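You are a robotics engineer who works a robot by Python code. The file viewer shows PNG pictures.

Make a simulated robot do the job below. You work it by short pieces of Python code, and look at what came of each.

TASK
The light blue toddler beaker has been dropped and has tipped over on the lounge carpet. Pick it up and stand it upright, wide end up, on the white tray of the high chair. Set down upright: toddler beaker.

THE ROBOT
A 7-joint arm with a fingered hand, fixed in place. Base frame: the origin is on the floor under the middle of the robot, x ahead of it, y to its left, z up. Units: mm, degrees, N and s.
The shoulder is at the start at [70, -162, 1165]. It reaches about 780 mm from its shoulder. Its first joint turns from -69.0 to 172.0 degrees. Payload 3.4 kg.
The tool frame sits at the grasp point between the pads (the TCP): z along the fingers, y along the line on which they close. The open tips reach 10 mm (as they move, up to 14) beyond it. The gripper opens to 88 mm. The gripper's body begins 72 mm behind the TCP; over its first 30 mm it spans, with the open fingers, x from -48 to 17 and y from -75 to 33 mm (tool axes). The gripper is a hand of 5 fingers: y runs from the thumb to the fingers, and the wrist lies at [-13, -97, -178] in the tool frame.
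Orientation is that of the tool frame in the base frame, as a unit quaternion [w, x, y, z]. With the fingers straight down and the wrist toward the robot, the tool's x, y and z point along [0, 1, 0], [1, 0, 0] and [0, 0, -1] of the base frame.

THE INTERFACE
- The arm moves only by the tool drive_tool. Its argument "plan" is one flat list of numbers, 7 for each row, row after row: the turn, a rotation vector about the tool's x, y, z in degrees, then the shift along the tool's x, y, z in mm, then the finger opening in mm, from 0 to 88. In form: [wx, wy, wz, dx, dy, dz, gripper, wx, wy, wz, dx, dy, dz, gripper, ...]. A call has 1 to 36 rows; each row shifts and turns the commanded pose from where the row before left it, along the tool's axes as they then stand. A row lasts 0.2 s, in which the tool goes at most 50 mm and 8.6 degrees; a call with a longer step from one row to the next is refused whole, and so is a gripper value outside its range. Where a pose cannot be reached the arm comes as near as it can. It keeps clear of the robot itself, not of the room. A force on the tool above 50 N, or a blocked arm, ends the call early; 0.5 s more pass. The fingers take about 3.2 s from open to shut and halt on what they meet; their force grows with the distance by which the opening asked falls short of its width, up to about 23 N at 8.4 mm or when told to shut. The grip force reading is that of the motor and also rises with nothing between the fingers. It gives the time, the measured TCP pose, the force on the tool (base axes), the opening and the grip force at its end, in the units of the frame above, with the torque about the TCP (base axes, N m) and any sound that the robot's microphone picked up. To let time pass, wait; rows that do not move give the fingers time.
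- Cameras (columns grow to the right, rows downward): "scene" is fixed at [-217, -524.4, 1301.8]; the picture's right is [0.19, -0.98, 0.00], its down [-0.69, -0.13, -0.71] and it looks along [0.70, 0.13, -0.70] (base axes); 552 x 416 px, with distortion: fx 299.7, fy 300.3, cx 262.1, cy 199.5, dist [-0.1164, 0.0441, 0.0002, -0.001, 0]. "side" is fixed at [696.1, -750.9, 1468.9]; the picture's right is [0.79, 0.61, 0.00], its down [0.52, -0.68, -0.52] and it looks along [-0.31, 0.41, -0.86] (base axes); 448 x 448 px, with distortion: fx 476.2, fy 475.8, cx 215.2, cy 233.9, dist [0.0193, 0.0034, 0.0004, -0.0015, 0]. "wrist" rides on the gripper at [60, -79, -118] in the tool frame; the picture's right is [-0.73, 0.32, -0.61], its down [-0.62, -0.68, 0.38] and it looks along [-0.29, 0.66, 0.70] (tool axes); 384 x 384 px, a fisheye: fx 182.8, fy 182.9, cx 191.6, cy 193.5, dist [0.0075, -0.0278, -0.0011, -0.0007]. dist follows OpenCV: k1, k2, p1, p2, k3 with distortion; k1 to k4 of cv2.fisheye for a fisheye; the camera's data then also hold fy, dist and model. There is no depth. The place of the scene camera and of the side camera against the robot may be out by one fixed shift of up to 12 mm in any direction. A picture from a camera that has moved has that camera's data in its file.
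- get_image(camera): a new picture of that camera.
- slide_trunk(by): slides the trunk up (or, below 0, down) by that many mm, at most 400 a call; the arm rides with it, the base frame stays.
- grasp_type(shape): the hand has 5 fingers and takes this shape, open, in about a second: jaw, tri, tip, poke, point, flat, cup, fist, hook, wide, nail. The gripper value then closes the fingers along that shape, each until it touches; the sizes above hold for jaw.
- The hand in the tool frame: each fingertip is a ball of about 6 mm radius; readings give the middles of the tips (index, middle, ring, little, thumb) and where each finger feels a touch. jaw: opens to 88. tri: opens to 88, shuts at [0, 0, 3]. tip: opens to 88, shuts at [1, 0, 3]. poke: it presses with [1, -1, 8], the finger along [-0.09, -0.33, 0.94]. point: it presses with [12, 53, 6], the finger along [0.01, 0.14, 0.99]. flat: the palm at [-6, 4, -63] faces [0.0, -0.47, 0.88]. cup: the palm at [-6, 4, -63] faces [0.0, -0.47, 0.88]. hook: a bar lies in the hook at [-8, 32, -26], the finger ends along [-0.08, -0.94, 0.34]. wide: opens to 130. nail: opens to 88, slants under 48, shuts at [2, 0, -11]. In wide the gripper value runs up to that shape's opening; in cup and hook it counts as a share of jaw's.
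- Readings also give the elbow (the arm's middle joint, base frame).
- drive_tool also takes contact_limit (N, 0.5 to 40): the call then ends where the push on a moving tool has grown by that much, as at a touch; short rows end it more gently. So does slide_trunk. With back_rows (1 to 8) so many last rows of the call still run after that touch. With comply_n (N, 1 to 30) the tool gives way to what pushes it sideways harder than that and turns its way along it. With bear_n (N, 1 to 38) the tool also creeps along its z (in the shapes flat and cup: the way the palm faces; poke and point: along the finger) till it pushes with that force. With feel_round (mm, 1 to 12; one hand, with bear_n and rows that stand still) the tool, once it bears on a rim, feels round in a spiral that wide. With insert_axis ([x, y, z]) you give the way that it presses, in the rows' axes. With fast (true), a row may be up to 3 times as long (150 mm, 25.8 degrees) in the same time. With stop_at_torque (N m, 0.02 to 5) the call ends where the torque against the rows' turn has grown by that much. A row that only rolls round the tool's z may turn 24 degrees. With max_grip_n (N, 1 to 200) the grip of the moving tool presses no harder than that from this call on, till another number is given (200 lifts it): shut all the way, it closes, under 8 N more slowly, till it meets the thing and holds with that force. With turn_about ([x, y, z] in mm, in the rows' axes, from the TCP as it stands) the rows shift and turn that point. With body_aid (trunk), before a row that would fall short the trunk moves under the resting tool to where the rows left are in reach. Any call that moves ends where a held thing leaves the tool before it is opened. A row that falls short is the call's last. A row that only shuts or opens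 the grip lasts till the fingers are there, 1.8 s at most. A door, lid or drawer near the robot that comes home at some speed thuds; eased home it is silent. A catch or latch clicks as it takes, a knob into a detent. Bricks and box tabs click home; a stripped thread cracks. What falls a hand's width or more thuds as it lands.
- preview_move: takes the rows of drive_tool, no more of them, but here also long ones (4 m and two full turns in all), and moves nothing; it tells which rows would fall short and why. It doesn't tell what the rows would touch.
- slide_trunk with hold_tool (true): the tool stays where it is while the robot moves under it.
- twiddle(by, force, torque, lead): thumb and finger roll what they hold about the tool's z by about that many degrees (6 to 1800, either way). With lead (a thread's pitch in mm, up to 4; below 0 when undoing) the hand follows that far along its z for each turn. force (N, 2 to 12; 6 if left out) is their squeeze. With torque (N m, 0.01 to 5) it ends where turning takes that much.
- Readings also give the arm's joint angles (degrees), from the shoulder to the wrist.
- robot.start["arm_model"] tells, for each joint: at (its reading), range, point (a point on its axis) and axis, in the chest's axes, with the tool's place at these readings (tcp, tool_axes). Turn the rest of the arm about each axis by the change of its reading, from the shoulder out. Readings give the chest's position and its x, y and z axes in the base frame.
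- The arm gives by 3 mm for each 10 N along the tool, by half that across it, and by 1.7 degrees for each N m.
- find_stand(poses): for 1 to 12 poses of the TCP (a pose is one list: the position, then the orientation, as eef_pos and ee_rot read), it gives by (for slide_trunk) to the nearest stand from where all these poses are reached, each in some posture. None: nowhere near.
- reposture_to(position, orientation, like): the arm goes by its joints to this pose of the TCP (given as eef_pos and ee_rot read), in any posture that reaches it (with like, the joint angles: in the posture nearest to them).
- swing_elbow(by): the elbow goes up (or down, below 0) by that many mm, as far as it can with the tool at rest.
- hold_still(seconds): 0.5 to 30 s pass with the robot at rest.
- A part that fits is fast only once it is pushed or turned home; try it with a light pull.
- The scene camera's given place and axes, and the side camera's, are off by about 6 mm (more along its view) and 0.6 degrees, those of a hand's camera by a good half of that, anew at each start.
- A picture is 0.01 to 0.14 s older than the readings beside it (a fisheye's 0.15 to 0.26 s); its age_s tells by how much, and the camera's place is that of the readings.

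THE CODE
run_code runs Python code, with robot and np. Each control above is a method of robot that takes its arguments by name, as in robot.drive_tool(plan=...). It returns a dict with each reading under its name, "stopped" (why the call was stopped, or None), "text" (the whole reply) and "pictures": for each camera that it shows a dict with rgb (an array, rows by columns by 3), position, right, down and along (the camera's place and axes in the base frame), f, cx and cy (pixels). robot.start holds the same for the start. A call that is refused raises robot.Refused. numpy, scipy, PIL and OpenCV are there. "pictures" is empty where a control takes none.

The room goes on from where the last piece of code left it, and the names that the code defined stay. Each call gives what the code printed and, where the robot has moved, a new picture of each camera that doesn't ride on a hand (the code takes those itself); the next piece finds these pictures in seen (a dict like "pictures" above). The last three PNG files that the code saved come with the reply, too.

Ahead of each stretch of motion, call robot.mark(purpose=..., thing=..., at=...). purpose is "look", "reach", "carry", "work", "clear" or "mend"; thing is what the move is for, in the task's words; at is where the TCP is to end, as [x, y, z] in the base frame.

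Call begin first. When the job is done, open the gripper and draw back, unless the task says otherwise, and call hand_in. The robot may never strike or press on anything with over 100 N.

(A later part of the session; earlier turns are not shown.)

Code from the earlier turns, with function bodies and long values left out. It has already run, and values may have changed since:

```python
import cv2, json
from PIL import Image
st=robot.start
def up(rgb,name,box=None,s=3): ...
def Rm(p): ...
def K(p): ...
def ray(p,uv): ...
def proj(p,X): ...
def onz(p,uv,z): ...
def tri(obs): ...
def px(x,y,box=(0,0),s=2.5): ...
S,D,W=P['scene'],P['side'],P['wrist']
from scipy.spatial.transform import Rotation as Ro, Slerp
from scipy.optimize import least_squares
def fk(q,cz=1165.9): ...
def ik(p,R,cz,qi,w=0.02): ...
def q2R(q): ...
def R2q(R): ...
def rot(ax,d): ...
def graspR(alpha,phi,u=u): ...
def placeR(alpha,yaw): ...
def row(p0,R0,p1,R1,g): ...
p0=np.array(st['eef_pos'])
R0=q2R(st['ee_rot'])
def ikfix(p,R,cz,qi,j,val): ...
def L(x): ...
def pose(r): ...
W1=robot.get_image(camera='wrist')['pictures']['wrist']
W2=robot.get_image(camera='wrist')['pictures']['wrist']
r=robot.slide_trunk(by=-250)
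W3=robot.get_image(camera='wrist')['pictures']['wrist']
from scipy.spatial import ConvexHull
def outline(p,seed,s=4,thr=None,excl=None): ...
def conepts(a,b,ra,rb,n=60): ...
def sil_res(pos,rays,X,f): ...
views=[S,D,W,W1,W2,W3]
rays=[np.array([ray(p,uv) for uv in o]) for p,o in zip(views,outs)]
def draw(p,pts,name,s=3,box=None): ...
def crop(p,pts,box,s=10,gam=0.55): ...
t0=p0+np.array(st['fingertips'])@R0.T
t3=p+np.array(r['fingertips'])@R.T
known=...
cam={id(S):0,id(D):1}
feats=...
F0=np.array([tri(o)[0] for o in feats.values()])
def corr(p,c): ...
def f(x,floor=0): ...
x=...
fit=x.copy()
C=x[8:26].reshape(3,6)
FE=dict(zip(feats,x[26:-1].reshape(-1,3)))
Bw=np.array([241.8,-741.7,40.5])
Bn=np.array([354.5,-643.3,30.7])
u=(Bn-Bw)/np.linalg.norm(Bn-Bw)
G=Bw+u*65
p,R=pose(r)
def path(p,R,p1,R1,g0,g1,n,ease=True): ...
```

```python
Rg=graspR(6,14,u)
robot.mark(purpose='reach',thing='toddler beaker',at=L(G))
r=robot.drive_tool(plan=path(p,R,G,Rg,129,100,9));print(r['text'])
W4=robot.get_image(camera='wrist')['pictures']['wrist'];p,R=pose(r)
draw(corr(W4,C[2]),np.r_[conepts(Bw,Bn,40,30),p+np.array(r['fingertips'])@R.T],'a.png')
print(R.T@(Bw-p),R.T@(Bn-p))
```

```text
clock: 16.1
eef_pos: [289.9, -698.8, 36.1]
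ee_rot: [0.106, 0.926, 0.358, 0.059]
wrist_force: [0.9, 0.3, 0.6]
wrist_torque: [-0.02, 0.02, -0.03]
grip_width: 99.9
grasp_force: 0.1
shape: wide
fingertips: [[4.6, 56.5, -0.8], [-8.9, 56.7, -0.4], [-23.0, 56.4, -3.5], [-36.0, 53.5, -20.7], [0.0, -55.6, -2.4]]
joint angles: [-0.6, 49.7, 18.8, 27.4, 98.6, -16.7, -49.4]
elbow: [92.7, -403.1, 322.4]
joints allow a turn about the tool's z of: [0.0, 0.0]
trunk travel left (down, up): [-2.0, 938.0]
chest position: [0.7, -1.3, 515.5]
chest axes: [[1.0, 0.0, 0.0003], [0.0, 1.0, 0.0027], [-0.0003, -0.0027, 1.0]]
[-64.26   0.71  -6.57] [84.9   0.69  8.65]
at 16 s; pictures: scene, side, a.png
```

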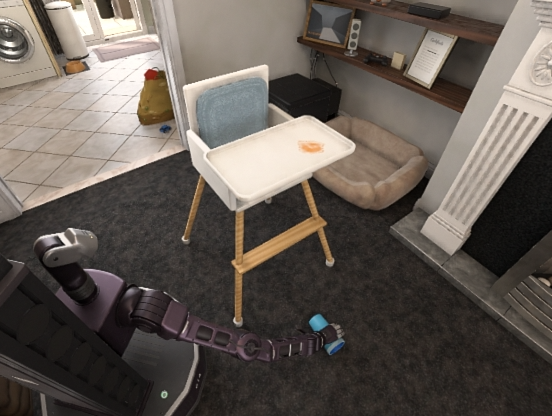

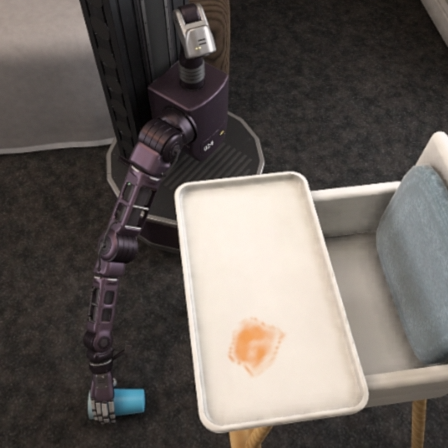

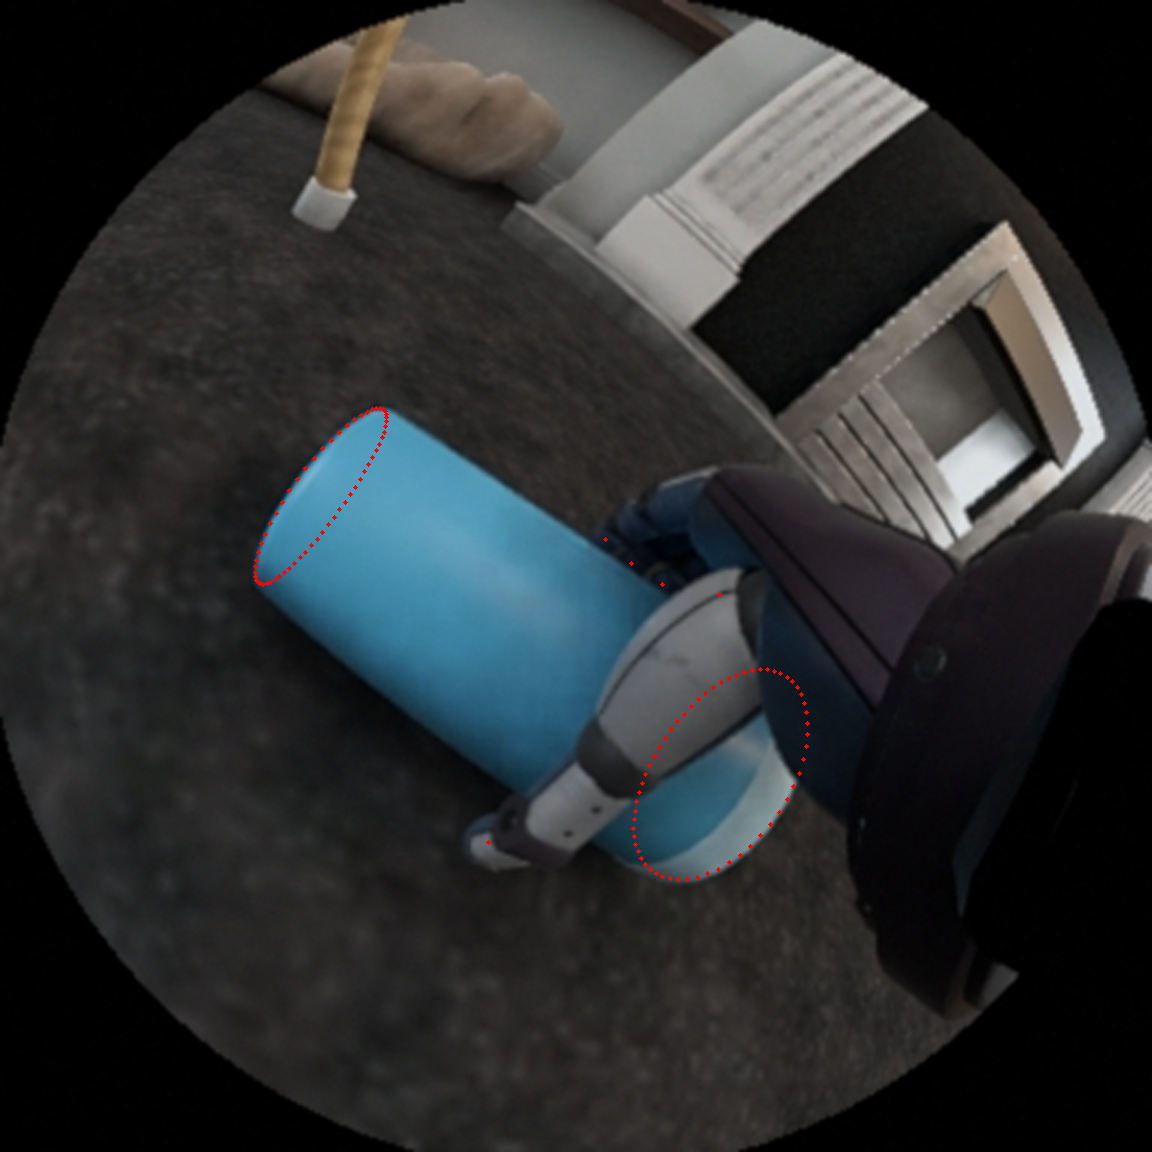

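```python
Z=[0,0,0,0,0,0]
r=robot.drive_tool(plan=Z+[0]+Z+[0],max_grip_n=14);print(r['text'])
W5=robot.get_image(camera='wrist')['pictures']['wrist'];p,R=pose(r)
draw(corr(W5,C[2]),np.r_[conepts(Bw,Bn,40,30),p+np.array(r['fingertips'])@R.T],'a.png')
```

```text
clock: 18.5
eef_pos: [290.3, -698.9, 36.4]
ee_rot: [0.107, 0.926, 0.358, 0.06]
wrist_force: [-0.2, -0.7, 1.0]
mean force: [0.1, 0.19, 0.09]
wrist_torque: [-0.05, 0.06, -0.01]
grip_width: 67.2
grasp_force: 13.3
shape: wide
fingertips: [[4.7, 37.4, 3.9], [-9.5, 37.5, 3.8], [-23.2, 37.6, -0.2], [-36.3, 36.0, -11.1], [1.6, -42.2, 3.2]]
touch: [[5.0, 33.5, 0.7], [-8.2, 32.9, 3.0], [-22.7, 34.0, -1.3], [-36.9, 28.7, -24.3], [0.8, -37.6, 2.5]]
joint angles: [-0.5, 49.7, 18.8, 27.5, 98.6, -16.6, -49.4]
elbow: [92.7, -403.1, 322.4]
joints allow a turn about the tool's z of: [0.0, 0.0]
trunk travel left (down, up): [-2.0, 938.0]
chest position: [0.7, -1.3, 515.5]
chest axes: [[1.0, 0.0, 0.0002], [0.0, 1.0, 0.0027], [-0.0002, -0.0027, 1.0]]
at 18 s; pictures: scene, side, a.png
```

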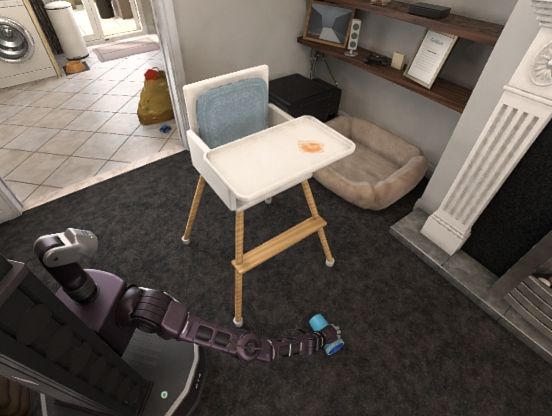

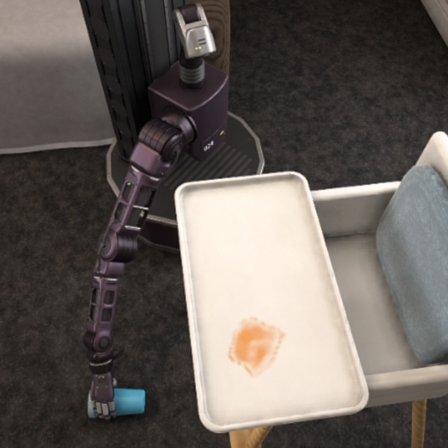

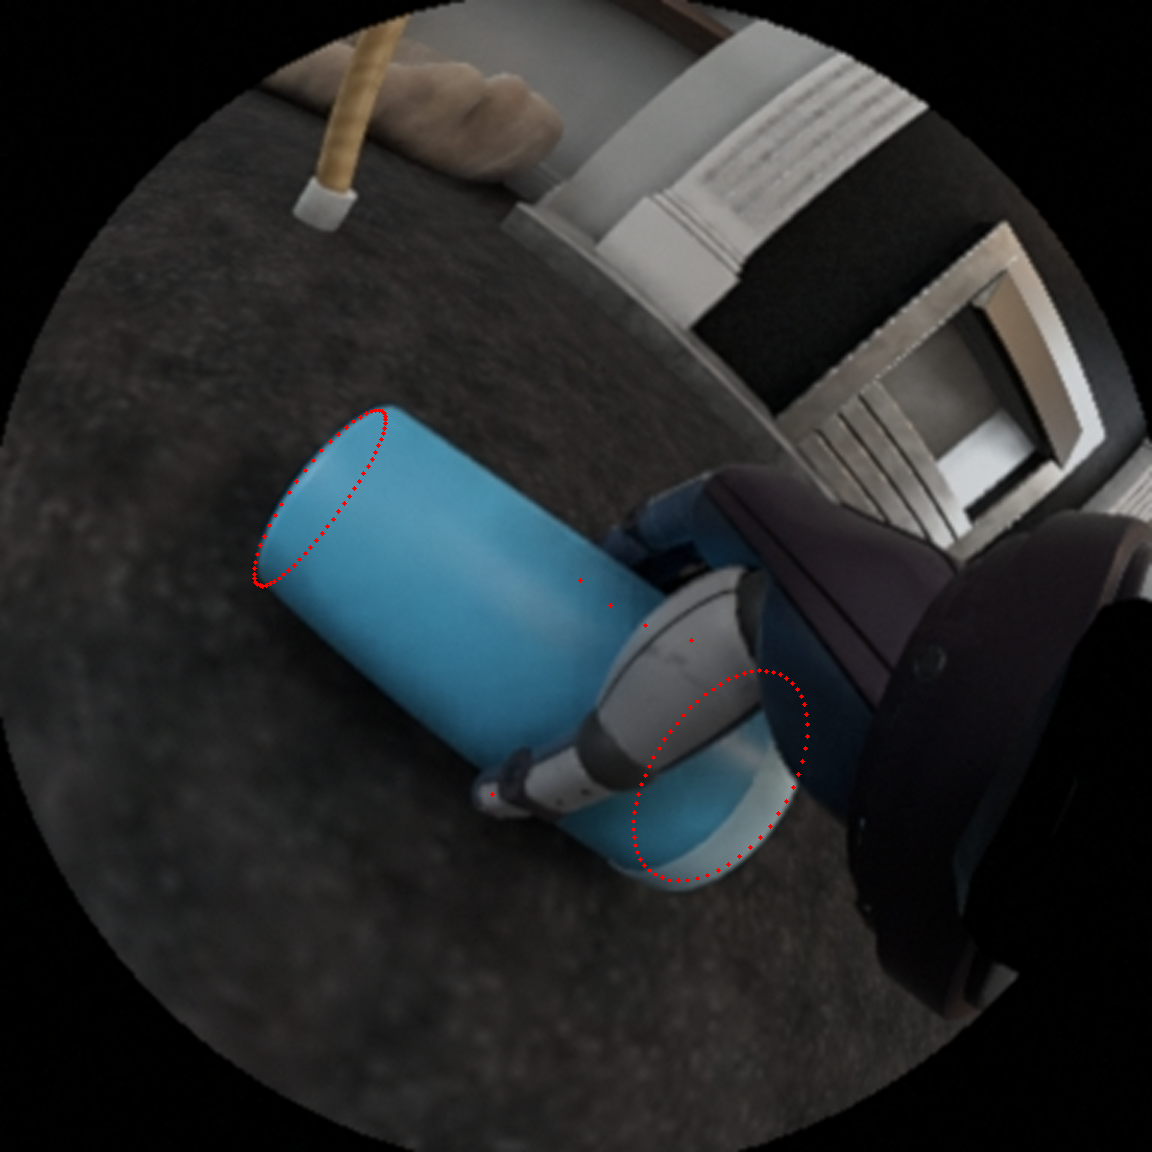

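```python
T=np.array([505,-420,811.])
robot.mark(purpose='carry',thing='toddler beaker',at=L(T))
r=robot.slide_trunk(by=400);print(r['text'])
W6=robot.get_image(camera='wrist')['pictures']['wrist'];p5,R5=p,R;p,R=pose(r)
bw=R5.T@(Bw-p5);bn=R5.T@(Bn-p5)
draw(corr(W6,C[2]),conepts(p+R@bw,p+R@bn,40,30),'a.png')
for yaw in(-20,-10,0,10):
    Rp=placeR(6,yaw);print(yaw,robot.find_stand(poses=[L(T)+R2q(Rp),L(T+[0,0,60])+R2q(Rp)])['text'])
```

```text
clock: 23.8
eef_pos: [288.3, -699.5, 435.8]
ee_rot: [0.106, 0.926, 0.358, 0.06]
wrist_force: [-0.1, 0.0, -0.7]
wrist_torque: [0.02, 0.02, -0.03]
grip_width: 66.8
grasp_force: 14.2
shape: wide
fingertips: [[5.5, 35.1, 3.3], [-8.9, 36.9, 3.0], [-23.2, 37.6, -0.2], [-36.3, 38.7, -10.8], [0.7, -42.7, 3.6]]
touch: [[4.8, 33.8, -1.2], [-9.6, 33.0, 1.8], [-22.7, 34.3, -1.3], [-36.5, 28.8, -23.0], [-0.2, -38.7, 3.0]]
joint angles: [-0.4, 49.7, 18.4, 27.1, 99.7, -16.6, -50.3]
elbow: [96.5, -400.7, 719.5]
trunk travel left (down, up): [-402.0, 538.0]
chest position: [0.1, -4.1, 914.7]
chest axes: [[1.0, 0.0, 0.0002], [0.0, 1.0, 0.0028], [-0.0002, -0.0028, 1.0]]
-20 by: 0.0
-10 by: 0.0
0 by: 0.0
10 by: 0.0
at 24 s; pictures: scene, side, a.png
```

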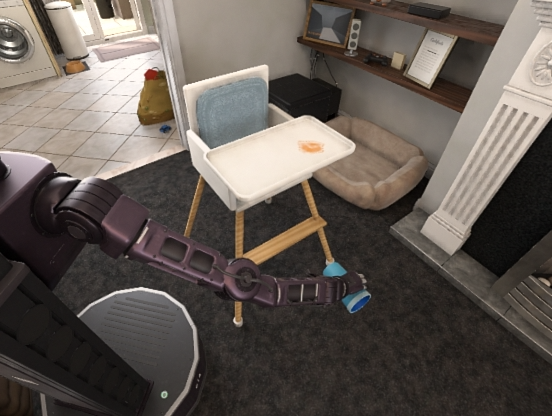

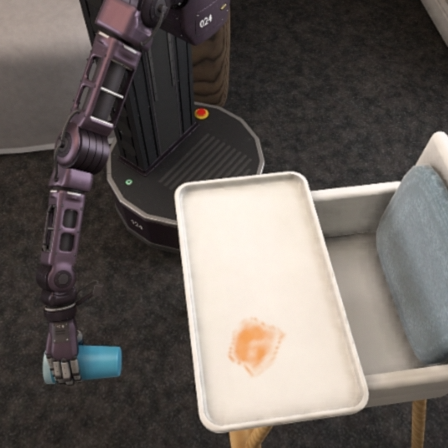

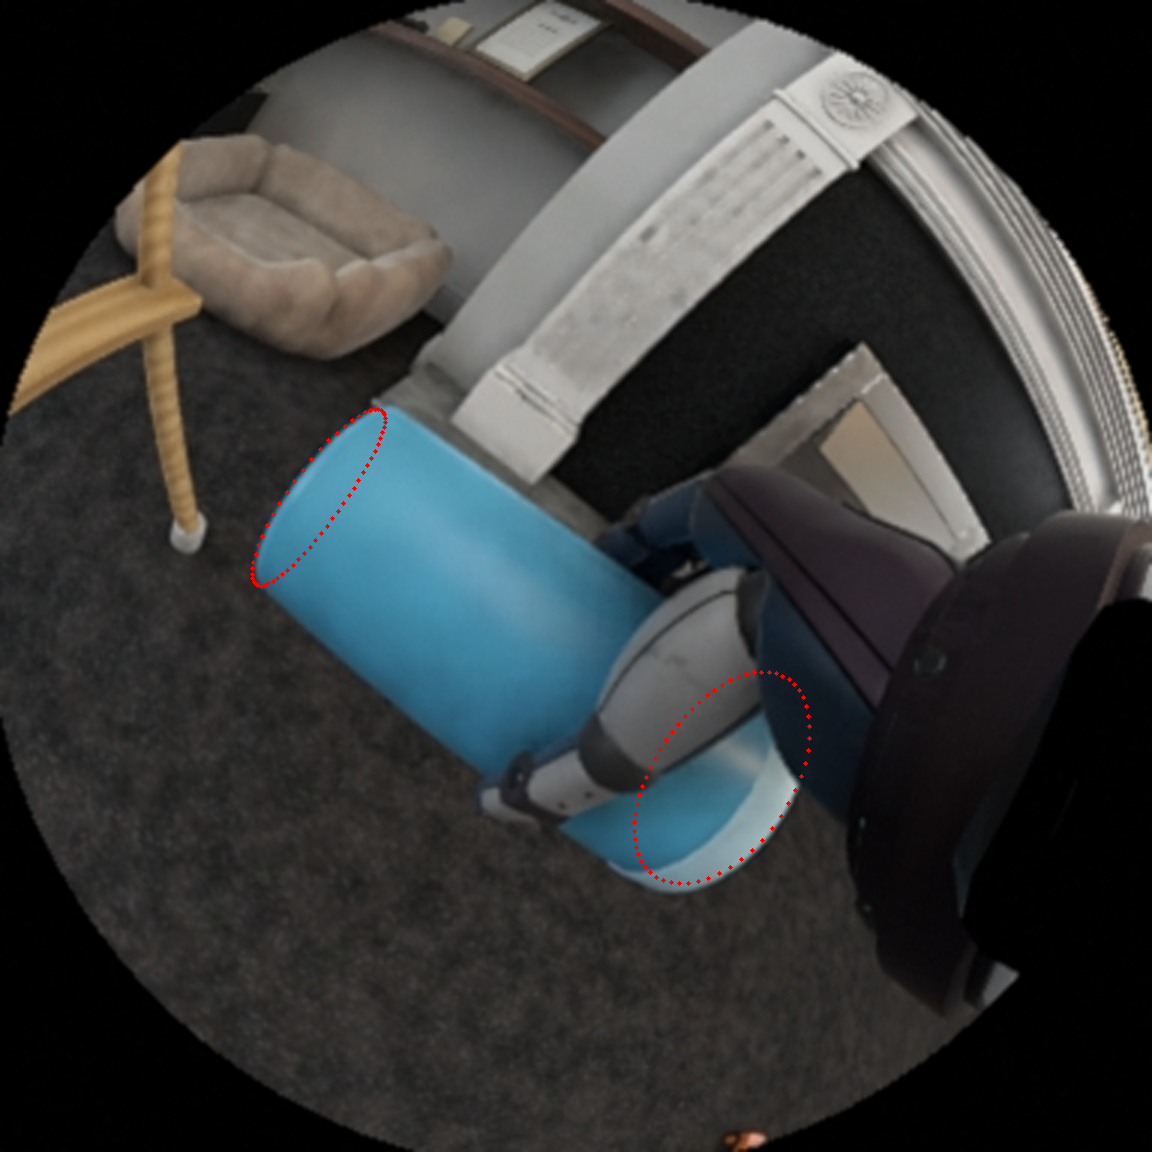

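```python
S6,D6,p6,R6=seen['scene'],seen['side'],p,R
r=robot.slide_trunk(by=200);print(r['text'])
p,R=pose(r)
W7=robot.get_image(camera='wrist')['pictures']['wrist']
from scipy.ndimage import map_coordinates, gaussian_filter
def edgepts(pc,a,b,keep=None,n=120,rng_=5):
    uv=proj(pc,conepts(a,b,40,30,120))
    # outline by dense cone samples
    X=np.concatenate([conepts(a+(b-a)*t,b+(b-a)*.001,40-10*t,30,120) for t in np.linspace(0,.95,12)])
    uv=proj(pc,X);h=uv[ConvexHull(uv).vertices];h=np.r_[h,h[:1]]
    s=np.r_[0,np.cumsum(np.linalg.norm(np.diff(h,axis=0),axis=1))];t=np.linspace(0,s[-1],n,endpoint=False)
    c=np.c_[np.interp(t,s,h[:,0]),np.interp(t,s,h[:,1])];tg=np.roll(c,-1,0)-np.roll(c,1,0);tg/=np.linalg.norm(tg,axis=1)[:,None];nn=np.c_[tg[:,1],-tg[:,0]]
    im=np.asarray(pc['rgb']).astype(float);out=[];k=np.arange(-rng_,rng_,.1)
    for ci,ni in zip(c,nn):
        if keep and not keep(ci): continue
        q=ci+np.outer(k,ni);v=np.array([map_coordinates(im[:,:,j],[q[:,1],q[:,0]],order=3) for j in range(3)])
        best=None
        for sig,th in((v[2],2.0),):
            g=-np.gradient(sig);j=g.argmax()
            if g[j]>th and 5<j<len(k)-5: best=q[j]
        if best is not None: out.append(best)
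    return np.array(out)
def inhand(obs,bw,bn):
    dat=[]
    for pc,pp,RR,keep in obs:
        e=edgepts(pc,pp+RR@bw,pp+RR@bn,keep);dat.append((pc,pp,RR,np.array([ray(pc,uv) for uv in e]),e))
    def f(x):
        res=[sil_res(pc['position'],rs,conepts(pp+RR@x[:3],pp+RR@x[3:],40,30.2),pc['f']) for pc,pp,RR,rs,e in dat]
        return np.concatenate(res+[[np.linalg.norm(x[:3]-x[3:])-150],(x-np.r_[bw,bn])/10])
    s=least_squares(f,np.r_[bw,bn],loss='cauchy',f_scale=.6);return s.x[:3],s.x[3:],dat
kw=lambda c:(c[0]+c[1]*.5)*3<840 or (c[1]*3>800 and c[0]*3>580)
for o in ([(corr(W6,C[2]),p6,R6,kw)],[(corr(W7,C[2]),p,R,kw)],[(corr(W6,C[2]),p6,R6,kw),(corr(D6,C[1]),p6,R6,lambda c:c[0]>84 or c[0]<46)]):
    a,b,dat=inhand(o,bw,bn);d=(b-a)/150;print(a,b,np.degrees(d[1:]))
a,b,dat=inhand([(corr(W7,C[2]),p,R,kw),(corr(W6,C[2]),p6,R6,kw)],bw,bn);bw,bn=a,b
draw(corr(W7,C[2]),conepts(p+R@bw,p+R@bn,40,30),'a.png')
def uprightR(yaw):
    d=(bn-bw)/np.linalg.norm(bn-bw);ax=np.cross(d,[1,0,0])
    return placeR(0,yaw)@rot(ax,np.degrees(np.arcsin(np.linalg.norm(ax))))
Rp=uprightR(-3)
def arc(p,R,ctrl,R1,n,g,tr=0.85):
    from math import comb
    cp=np.array([p]+ctrl,float);m=len(cp)-1;ts=np.linspace(0,1,400)
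    B=sum(comb(m,i)*np.outer(ts**i*(1-ts)**(m-i),cp[i]) for i in range(m+1));sl_=np.r_[0,np.cumsum(np.linalg.norm(np.diff(B,axis=0),axis=1))];sl_/=sl_[-1]
    sl=Slerp([0,1],Ro.from_matrix([R,R1]));rows=[];pa,Ra=p,R;ps=[]
    e=lambda t:t*t*(3-2*t)*.8+.2*t
    for i in range(1,n+1):
        s=e(i/n);pb=np.array([np.interp(s,sl_,B[:,j]) for j in range(3)]);Rb=sl(min(1,e(min(1,i/n/tr)))).as_matrix()
        rows+=row(pa,Ra,pb,Rb,g);pa,Ra=pb,Rb;ps.append((pb,Rb))
    return rows,ps
nrm=np.array([.708,.706,0]);tan=np.array([.706,-.708,0])
T=FE['nr']+tan*160+nrm*88;T[2]=811;print(T)
rows,ps=arc(p,R,[[310,-680,840],[390,-550,935],T+[0,0,40]],Rp,26,0)
for pb,Rb in ps[1::2]:
    pts=[pb+Rb@bn,pb+Rb@[72,-92,-135]]
    print(pb.round(),[(round((q-FE['nr'])@nrm),round(q[2])) for q in pts])
print(np.linalg.norm(np.array(rows).reshape(-1,7)[:,:3],axis=1).max(),robot.preview_move(plan=rows+row(*ps[-1],T-[0,0,10],Rp,0))['text'])
```

```text
clock: 26.8
eef_pos: [290.1, -700.2, 634.4]
ee_rot: [0.107, 0.926, 0.358, 0.059]
wrist_force: [-0.1, -0.2, -1.7]
wrist_torque: [0.0, 0.01, 0.02]
grip_width: 67.7
grasp_force: 14.0
shape: wide
fingertips: [[5.6, 37.4, 3.6], [-8.9, 36.9, 3.0], [-23.2, 37.6, -0.2], [-35.4, 40.4, -12.3], [0.7, -42.7, 3.6]]
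touch: [[4.6, 34.0, 0.2], [-8.5, 33.4, 1.5], [-23.1, 33.9, -1.4], [-36.2, 30.6, -23.4], [-0.3, -38.0, 2.9]]
joint angles: [-0.8, 50.0, 16.8, 27.6, 100.8, -15.9, -49.5]
elbow: [93.4, -404.8, 923.1]
trunk travel left (down, up): [-602.0, 338.0]
chest position: [-0.4, -2.0, 1115.5]
chest axes: [[1.0, 0.0, 0.0002], [0.0, 1.0, 0.0029], [-0.0002, -0.0029, 1.0]]
[-62.75  -3.69  -6.11] [83.74 -0.16  4.68] [1.35 4.12]
[-63.24  -5.77 -10.12] [81.29 -2.05  4.61] [1.42 5.63]
[-62.31  -3.95  -6.62] [83.68  0.03  4.97] [1.52 4.43]
[ 497.88 -418.42  811.  ]
[ 292. -699.  649.] [(-173, 645), (-186, 750)]
[ 295. -695.  674.] [(-169, 664), (-190, 757)]
[ 301. -687.  709.] [(-163, 689), (-198, 765)]
[ 310. -674.  749.] [(-155, 717), (-208, 772)]
[ 325. -653.  791.] [(-141, 745), (-218, 781)]
[ 345. -625.  830.] [(-121, 771), (-223, 792)]
[ 370. -589.  860.] [(-92, 790), (-216, 802)]
[ 398. -548.  877.] [(-57, 800), (-198, 810)]
[ 427. -509.  881.] [(-19, 800), (-171, 813)]
[ 453. -475.  876.] [(17, 794), (-140, 811)]
[ 474. -447.  867.] [(48, 784), (-111, 805)]
[ 490. -428.  857.] [(72, 775), (-87, 795)]
[ 498. -418.  851.] [(85, 769), (-74, 789)]
8.833646028083926 would fall short: row 27 (row 27: joint 6, 7 at its end (1 is at the shoulder); short by 17.0 mm and 0.0 degrees; another posture of the arm reaches the last pose; with body_aid the robot looks for a place from which the rows are in reach)
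fingertips at the last pose, as now bent (base frame): [[503.0, -381.0, 798.0], [502.0, -380.0, 812.0], [500.0, -379.0, 826.0], [489.0, -376.0, 839.0], [498.0, -459.0, 804.0]]
at 27 s; pictures: scene, side, a.png
```

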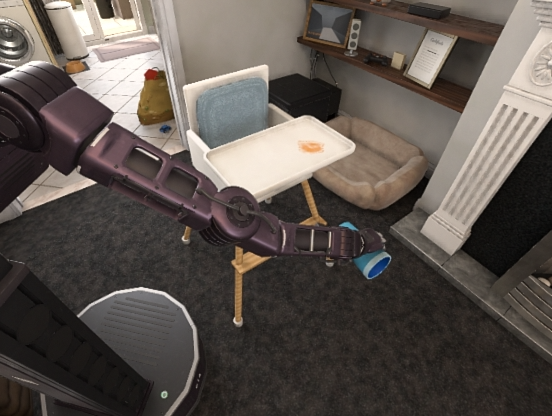

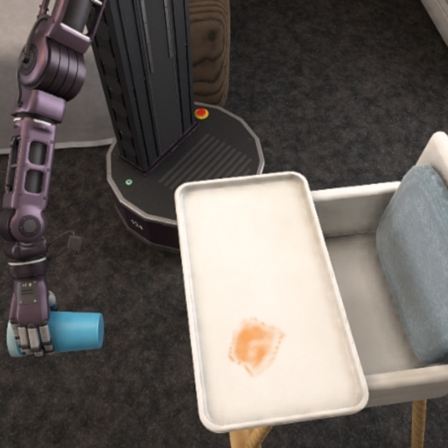

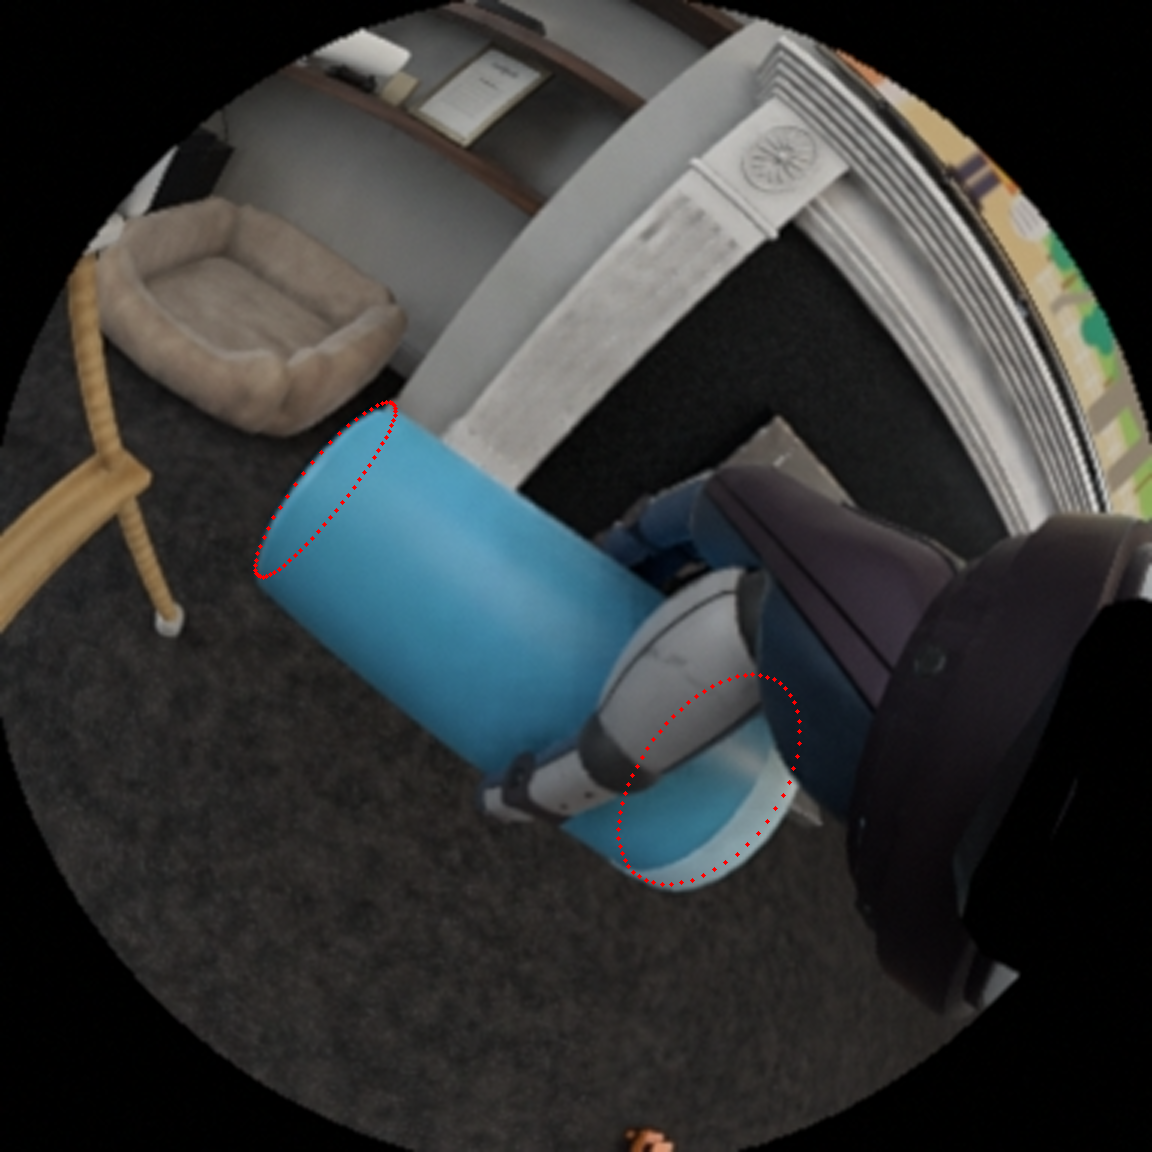

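```python
qn=np.array(r['joint angles'])
def tc(q): return (round((q-FE['nr'])@tan),round((q-FE['nr'])@nrm),round(q[2]))
for yaw,a,b in((-70,90,115),(-62,90,115),(-55,85,115),(-45,85,100),(-20,130,80),(-12,150,85)):
    Rp=uprightR(yaw);T=FE['nr']+tan*a+nrm*b;T[2]=809
    rows,ps=arc(p,R,[[305,-680,850],[380,-540,940],T+[0,0,40]],Rp,26,0,tr=.9)
    back=T-110*Rp[:,2]+[0,0,25]
    print(yaw,T.round(),'cam',tc(T+Rp@[72,-92,-135]),robot.preview_move(plan=rows+row(*ps[-1],T-[0,0,10],Rp,0)+row(T-[0,0,10],Rp,back,Rp,0))['text'].split('\n')[0])
    for v in(-30,0,30):
        q,e=ikfix(T,Rp,1115.5,np.array([-10,55,v,100,-10,-40 if yaw<-30 else 30,0.]),2,v);print('   ',q.round(),round(e,1),fk(q,1115.5)[2][3].round())
Rp=uprightR(-3);T=FE['nr']+tan*160+nrm*88;T[2]=809
q,e=ikfix(T+[0,0,70],Rp,1115.5,np.array([-10,55,0,100,-10,30,0.]),2,0);print(q,e)
for s in np.linspace(0,1,11):
    a,b,c=fk(qn+(q-qn)*s,1115.5);print(a.round(),tc(a+b@bn),tc(a+b@[72,-92,-135]))
```

```text
-70 [ 468. -350.  809.] cam (-75, 89, 747) every row is in reach
    [  0.  41. -30. 109. -53. -68.   3.] 0.0 [  95. -352.  872.]
    [ -8.  13.  -0. 109. -58. -40. -20.] 0.0 [  55. -230.  813.]
    [  0. -19.  30. 109. -12. -13. -93.] 0.0 [ 95. -77. 818.]
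-62 [ 468. -350.  809.] cam (-70, 66, 747) every row is in reach
    [ -3.  46. -30. 111. -53. -61.   8.] 0.0 [  82. -375.  891.]
    [-12.  19.  -0. 111. -52. -34. -19.] 0.0 [  38. -260.  823.]
    [  -3.  -14.   30.  111.   20.  -17. -119.] 0.0 [  78. -100.  812.]
-55 [ 464. -346.  809.] cam (-68, 47, 747) every row is in reach
    [ -6.  51. -30. 112. -55. -55.  13.] 0.0 [  72. -393.  909.]
    [-15.  24.  -0. 112. -49. -28. -17.] 0.0 [  23. -286.  836.]
    [  -6.  -11.   30.  112.   38.  -21. -132.] 0.0 [  61. -120.  808.]
-45 [ 453. -357.  809.] cam (-54, 7, 747) every row is in reach
    [-11.  61. -30. 112. -63. -47.  29.] 0.0 [  61. -424.  951.]
    [-21.  36.  -0. 112. -55. -21.   1.] 0.0 [   4. -342.  872.]
    [ -11.   -1.   30.  112.   60.  -26. -141.] 0.0 [  32. -173.  808.]
-20 [ 471. -403.  809.] cam (43, -63, 747) every row is in reach
    [-11.  72. -30.  91.  59.  35. -83.] 0.0 [  73. -451. 1005.]
    [-21.  55.   0.  91.   9.  23. -47.] 0.0 [  32. -414.  940.]
    [-11.  25.  30.  91. -72.  44.  11.] 0.0 [  43. -305.  842.]
-12 [ 489. -413.  809.] cam (84, -69, 747) every row is in reach
    [ -3.  69. -30.  79.  30.  39. -56.] 0.0 [  87. -445.  991.]
    [-12.  53.  -0.  79. -15.  36. -25.] 0.0 [  59. -410.  930.]
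    [ -3.  29.  30.  79. -69.  57.   6.] 0.0 [  79. -324.  852.]
[-10.16  64.3   -0.    80.21 -13.6   43.9  -15.73] 2.977751415895502e-13
[ 289. -699.  638.] (214, -176, 637) (92, -184, 749)
[ 303. -720.  666.] (233, -182, 649) (102, -181, 751)
[ 326. -735.  701.] (254, -181, 669) (112, -176, 755)
[ 355. -738.  740.] (275, -171, 695) (122, -171, 762)
[ 390. -729.  781.] (290, -148, 725) (131, -163, 770)
[ 427. -704.  819.] (298, -115, 754) (138, -152, 779)
[ 461. -663.  851.] (294, -73, 779) (142, -138, 789)
[ 488. -610.  874.] (278, -27, 797) (142, -122, 798)
[ 505. -548.  886.] (249, 19, 806) (138, -106, 806)
[ 508. -482.  888.] (208, 57, 806) (130, -89, 812)
[ 498. -418.  879.] (161, 85, 797) (119, -74, 817)
at 27 s; pictures: scene, side
```

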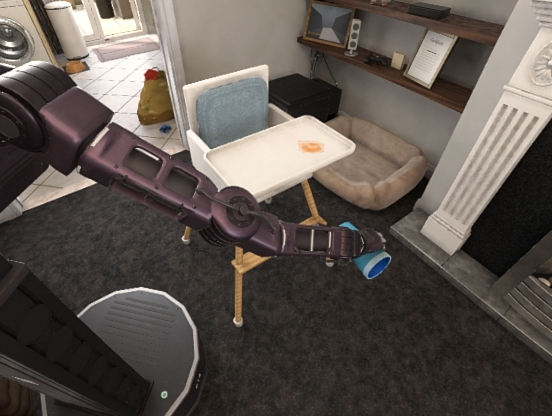

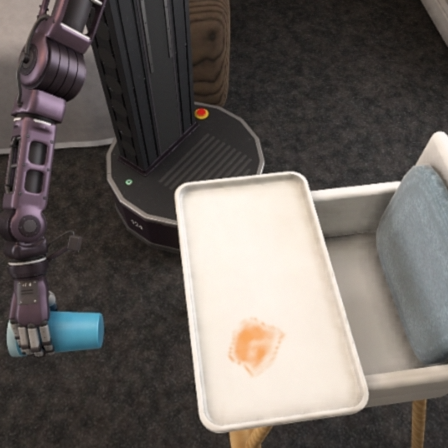

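```python
def ikstep(pb,Rb,q,cz):
    for it in range(20):
        def f(q):
            a,b,_=fk(q,cz); return np.r_[a-pb,3*np.degrees(Ro.from_matrix(b.T@Rb).as_rotvec())]
        e=f(q)
        if np.linalg.norm(e)<.05: break
        J=np.array([(f(q+.01*np.eye(7)[i])-e)/.01 for i in range(7)]).T
        dq=-J.T@np.linalg.solve(J@J.T+.02*np.eye(6),e);q=q+dq*min(1,4/np.abs(dq).max())
    return q
for yaw,a,b in((-55,92,112),(-12,150,88)):
    Rp=uprightR(yaw);T=FE['nr']+tan*a+nrm*b;T[2]=809
    rows,ps=arc(p,R,[[305,-680,850],[380,-540,940],T+[0,0,40]],Rp,26,0,tr=.95);q=qn.copy();print(yaw,np.linalg.norm(np.array(rows).reshape(-1,7)[:,:3],axis=1).max())
    for i,(pb,Rb) in enumerate(ps):
        q=ikstep(pb,Rb,q,1115.5)
        if i%2: c=fk(q,1115.5)[2];print(q.round(),'base',tc(pb+Rb@bn),'cam',tc(pb+Rb@[72,-92,-135]),'wr',tc(c[5]))
```

```text
-55 6.1465113607970245
[ -7.  52.  11.  36.  96. -11. -37.] base (213, -174, 645) cam (89, -182, 755) wr (72, -266, 795)
[-18.  52.  19.  51.  56. -11.   0.] base (208, -169, 667) cam (79, -176, 770) wr (64, -257, 817)
[-23.  46.  33.  66.  38. -18.   3.] base (201, -162, 695) cam (65, -167, 791) wr (53, -244, 845)
[-27.  43.  39.  80.  28. -23.   2.] base (191, -148, 727) cam (49, -155, 813) wr (39, -224, 876)
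[-29.  41.  42.  93.  19. -28.  -0.] base (179, -128, 760) cam (30, -137, 834) wr (21, -198, 906)
[-31.  39.  42. 104.  12. -31.  -3.] base (165, -99, 787) cam (11, -114, 849) wr (0, -164, 929)
[-30.  37.  38. 114.   3. -34.  -7.] base (149, -62, 805) cam (-8, -85, 854) wr (-21, -123, 940)
[-27.  36.  32. 120.  -6. -36. -12.] base (134, -22, 810) cam (-24, -55, 849) wr (-42, -81, 938)
[-24.  34.  23. 123. -15. -36. -17.] base (121, 16, 805) cam (-37, -27, 836) wr (-61, -43, 927)
[-21.  32.  15. 123. -22. -35. -22.] base (109, 50, 794) cam (-46, -3, 820) wr (-75, -10, 910)
[-18.  30.   9. 122. -29. -34. -26.] base (101, 77, 783) cam (-52, 17, 805) wr (-86, 16, 894)
[-16.  28.   4. 120. -33. -33. -28.] base (95, 97, 773) cam (-57, 32, 793) wr (-94, 35, 881)
[-14.  26.   2. 119. -35. -33. -29.] base (90, 110, 767) cam (-61, 44, 787) wr (-99, 47, 874)
-12 7.578950625547117
[ -6.  50.  18.  34. 101. -14. -49.] base (212, -174, 645) cam (86, -185, 752) wr (69, -270, 792)
[-17.  51.  20.  47. 100.  -9. -46.] base (205, -170, 666) cam (71, -186, 763) wr (59, -269, 807)
[-25.  49.  29.  59. 100.  -9. -55.] base (194, -163, 693) cam (53, -188, 777) wr (45, -269, 827)
[-27.  43.  40.  69. 101. -14. -72.] base (182, -153, 724) cam (36, -191, 792) wr (32, -267, 849)
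[-27.  38.  48.  78. 104. -21. -89.] base (170, -137, 755) cam (22, -192, 806) wr (21, -261, 871)
[ -25.   35.   52.   85.  106.  -29. -103.] base (159, -114, 782) cam (15, -188, 818) wr (14, -249, 891)
[ -23.   33.   53.   90.  108.  -36. -116.] base (150, -83, 801) cam (16, -178, 825) wr (12, -230, 905)
[ -19.   32.   51.   94.  109.  -42. -128.] base (145, -46, 809) cam (24, -160, 826) wr (17, -203, 910)
[ -16.   31.   47.   94.  110.  -47. -139.] base (143, -9, 806) cam (39, -138, 820) wr (25, -174, 907)
[ -11.   31.   42.   93.  109.  -51. -149.] base (145, 25, 796) cam (57, -115, 811) wr (36, -145, 899)
[  -8.   31.   37.   90.  109.  -54. -158.] base (148, 52, 784) cam (72, -95, 802) wr (47, -120, 889)
[  -5.   31.   34.   88.  108.  -56. -163.] base (150, 73, 773) cam (83, -78, 793) wr (54, -101, 880)
[  -4.   30.   32.   87.  107.  -56. -164.] base (150, 85, 767) cam (84, -66, 787) wr (55, -89, 874)
at 27 s; pictures: none, as the robot has not moved
```

```python
YAW=-55
Rp=uprightR(YAW);T=FE['nr']+tan*95+nrm*114;T[2]=809
rows,ps=arc(p,R,[[305,-680,850],[380,-540,940],T+[0,0,40]],Rp,24,0,tr=.95)
robot.mark(purpose='carry',thing='toddler beaker',at=L(T))
r=robot.drive_tool(plan=rows);print(r['text'])
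p,R=pose(r)
W8=robot.get_image(camera='wrist')['pictures']['wrist'];S8=robot.get_image(camera='scene')['pictures']['scene'];D8=robot.get_image(camera='side')['pictures']['side']
X=conepts(p+R@bw,p+R@bn,40,30,30)
draw(corr(W8,C[2]),X,'a.png');draw(corr(S8,C[0]),X,'b.png',s=7,box=(140,70,300,215));draw(corr(D8,C[1]),X,'c.png',s=6,box=(160,90,330,270))
print(p+R@bw,p+R@bn)
```

```text
clock: 32.9
eef_pos: [470.1, -353.1, 850.9]
ee_rot: [0.607, 0.331, 0.647, -0.321]
wrist_force: [-1.0, 0.0, -0.6]
wrist_torque: [0.01, 0.01, 0.02]
grip_width: 66.4
grasp_force: 13.6
shape: wide
fingertips: [[5.4, 34.9, 4.3], [-8.9, 36.9, 3.0], [-23.2, 37.6, -0.2], [-35.4, 40.4, -12.3], [-0.6, -41.8, 2.2]]
touch: [[4.7, 33.1, -0.3], [-9.9, 32.9, 2.6], [-23.1, 34.2, -1.8], [-37.4, 30.0, -23.7], [-0.7, -38.9, 1.5]]
joint angles: [-13.8, 27.2, 1.4, 119.3, -36.3, -33.9, -27.6]
elbow: [32.3, -304.9, 842.2]
joints allow a turn about the tool's z of: [30.0, -50.0]
trunk travel left (down, up): [-602.0, 338.0]
chest position: [-0.2, -2.2, 1116.2]
chest axes: [[1.0, 0.0, 0.0001], [0.0, 1.0, 0.0018], [-0.0001, -0.0018, 1.0]]
[ 466.88 -353.26  914.15] [ 467.82 -353.47  768.39]
at 33 s; pictures: scene, side, a.png, b.png, c.png
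```

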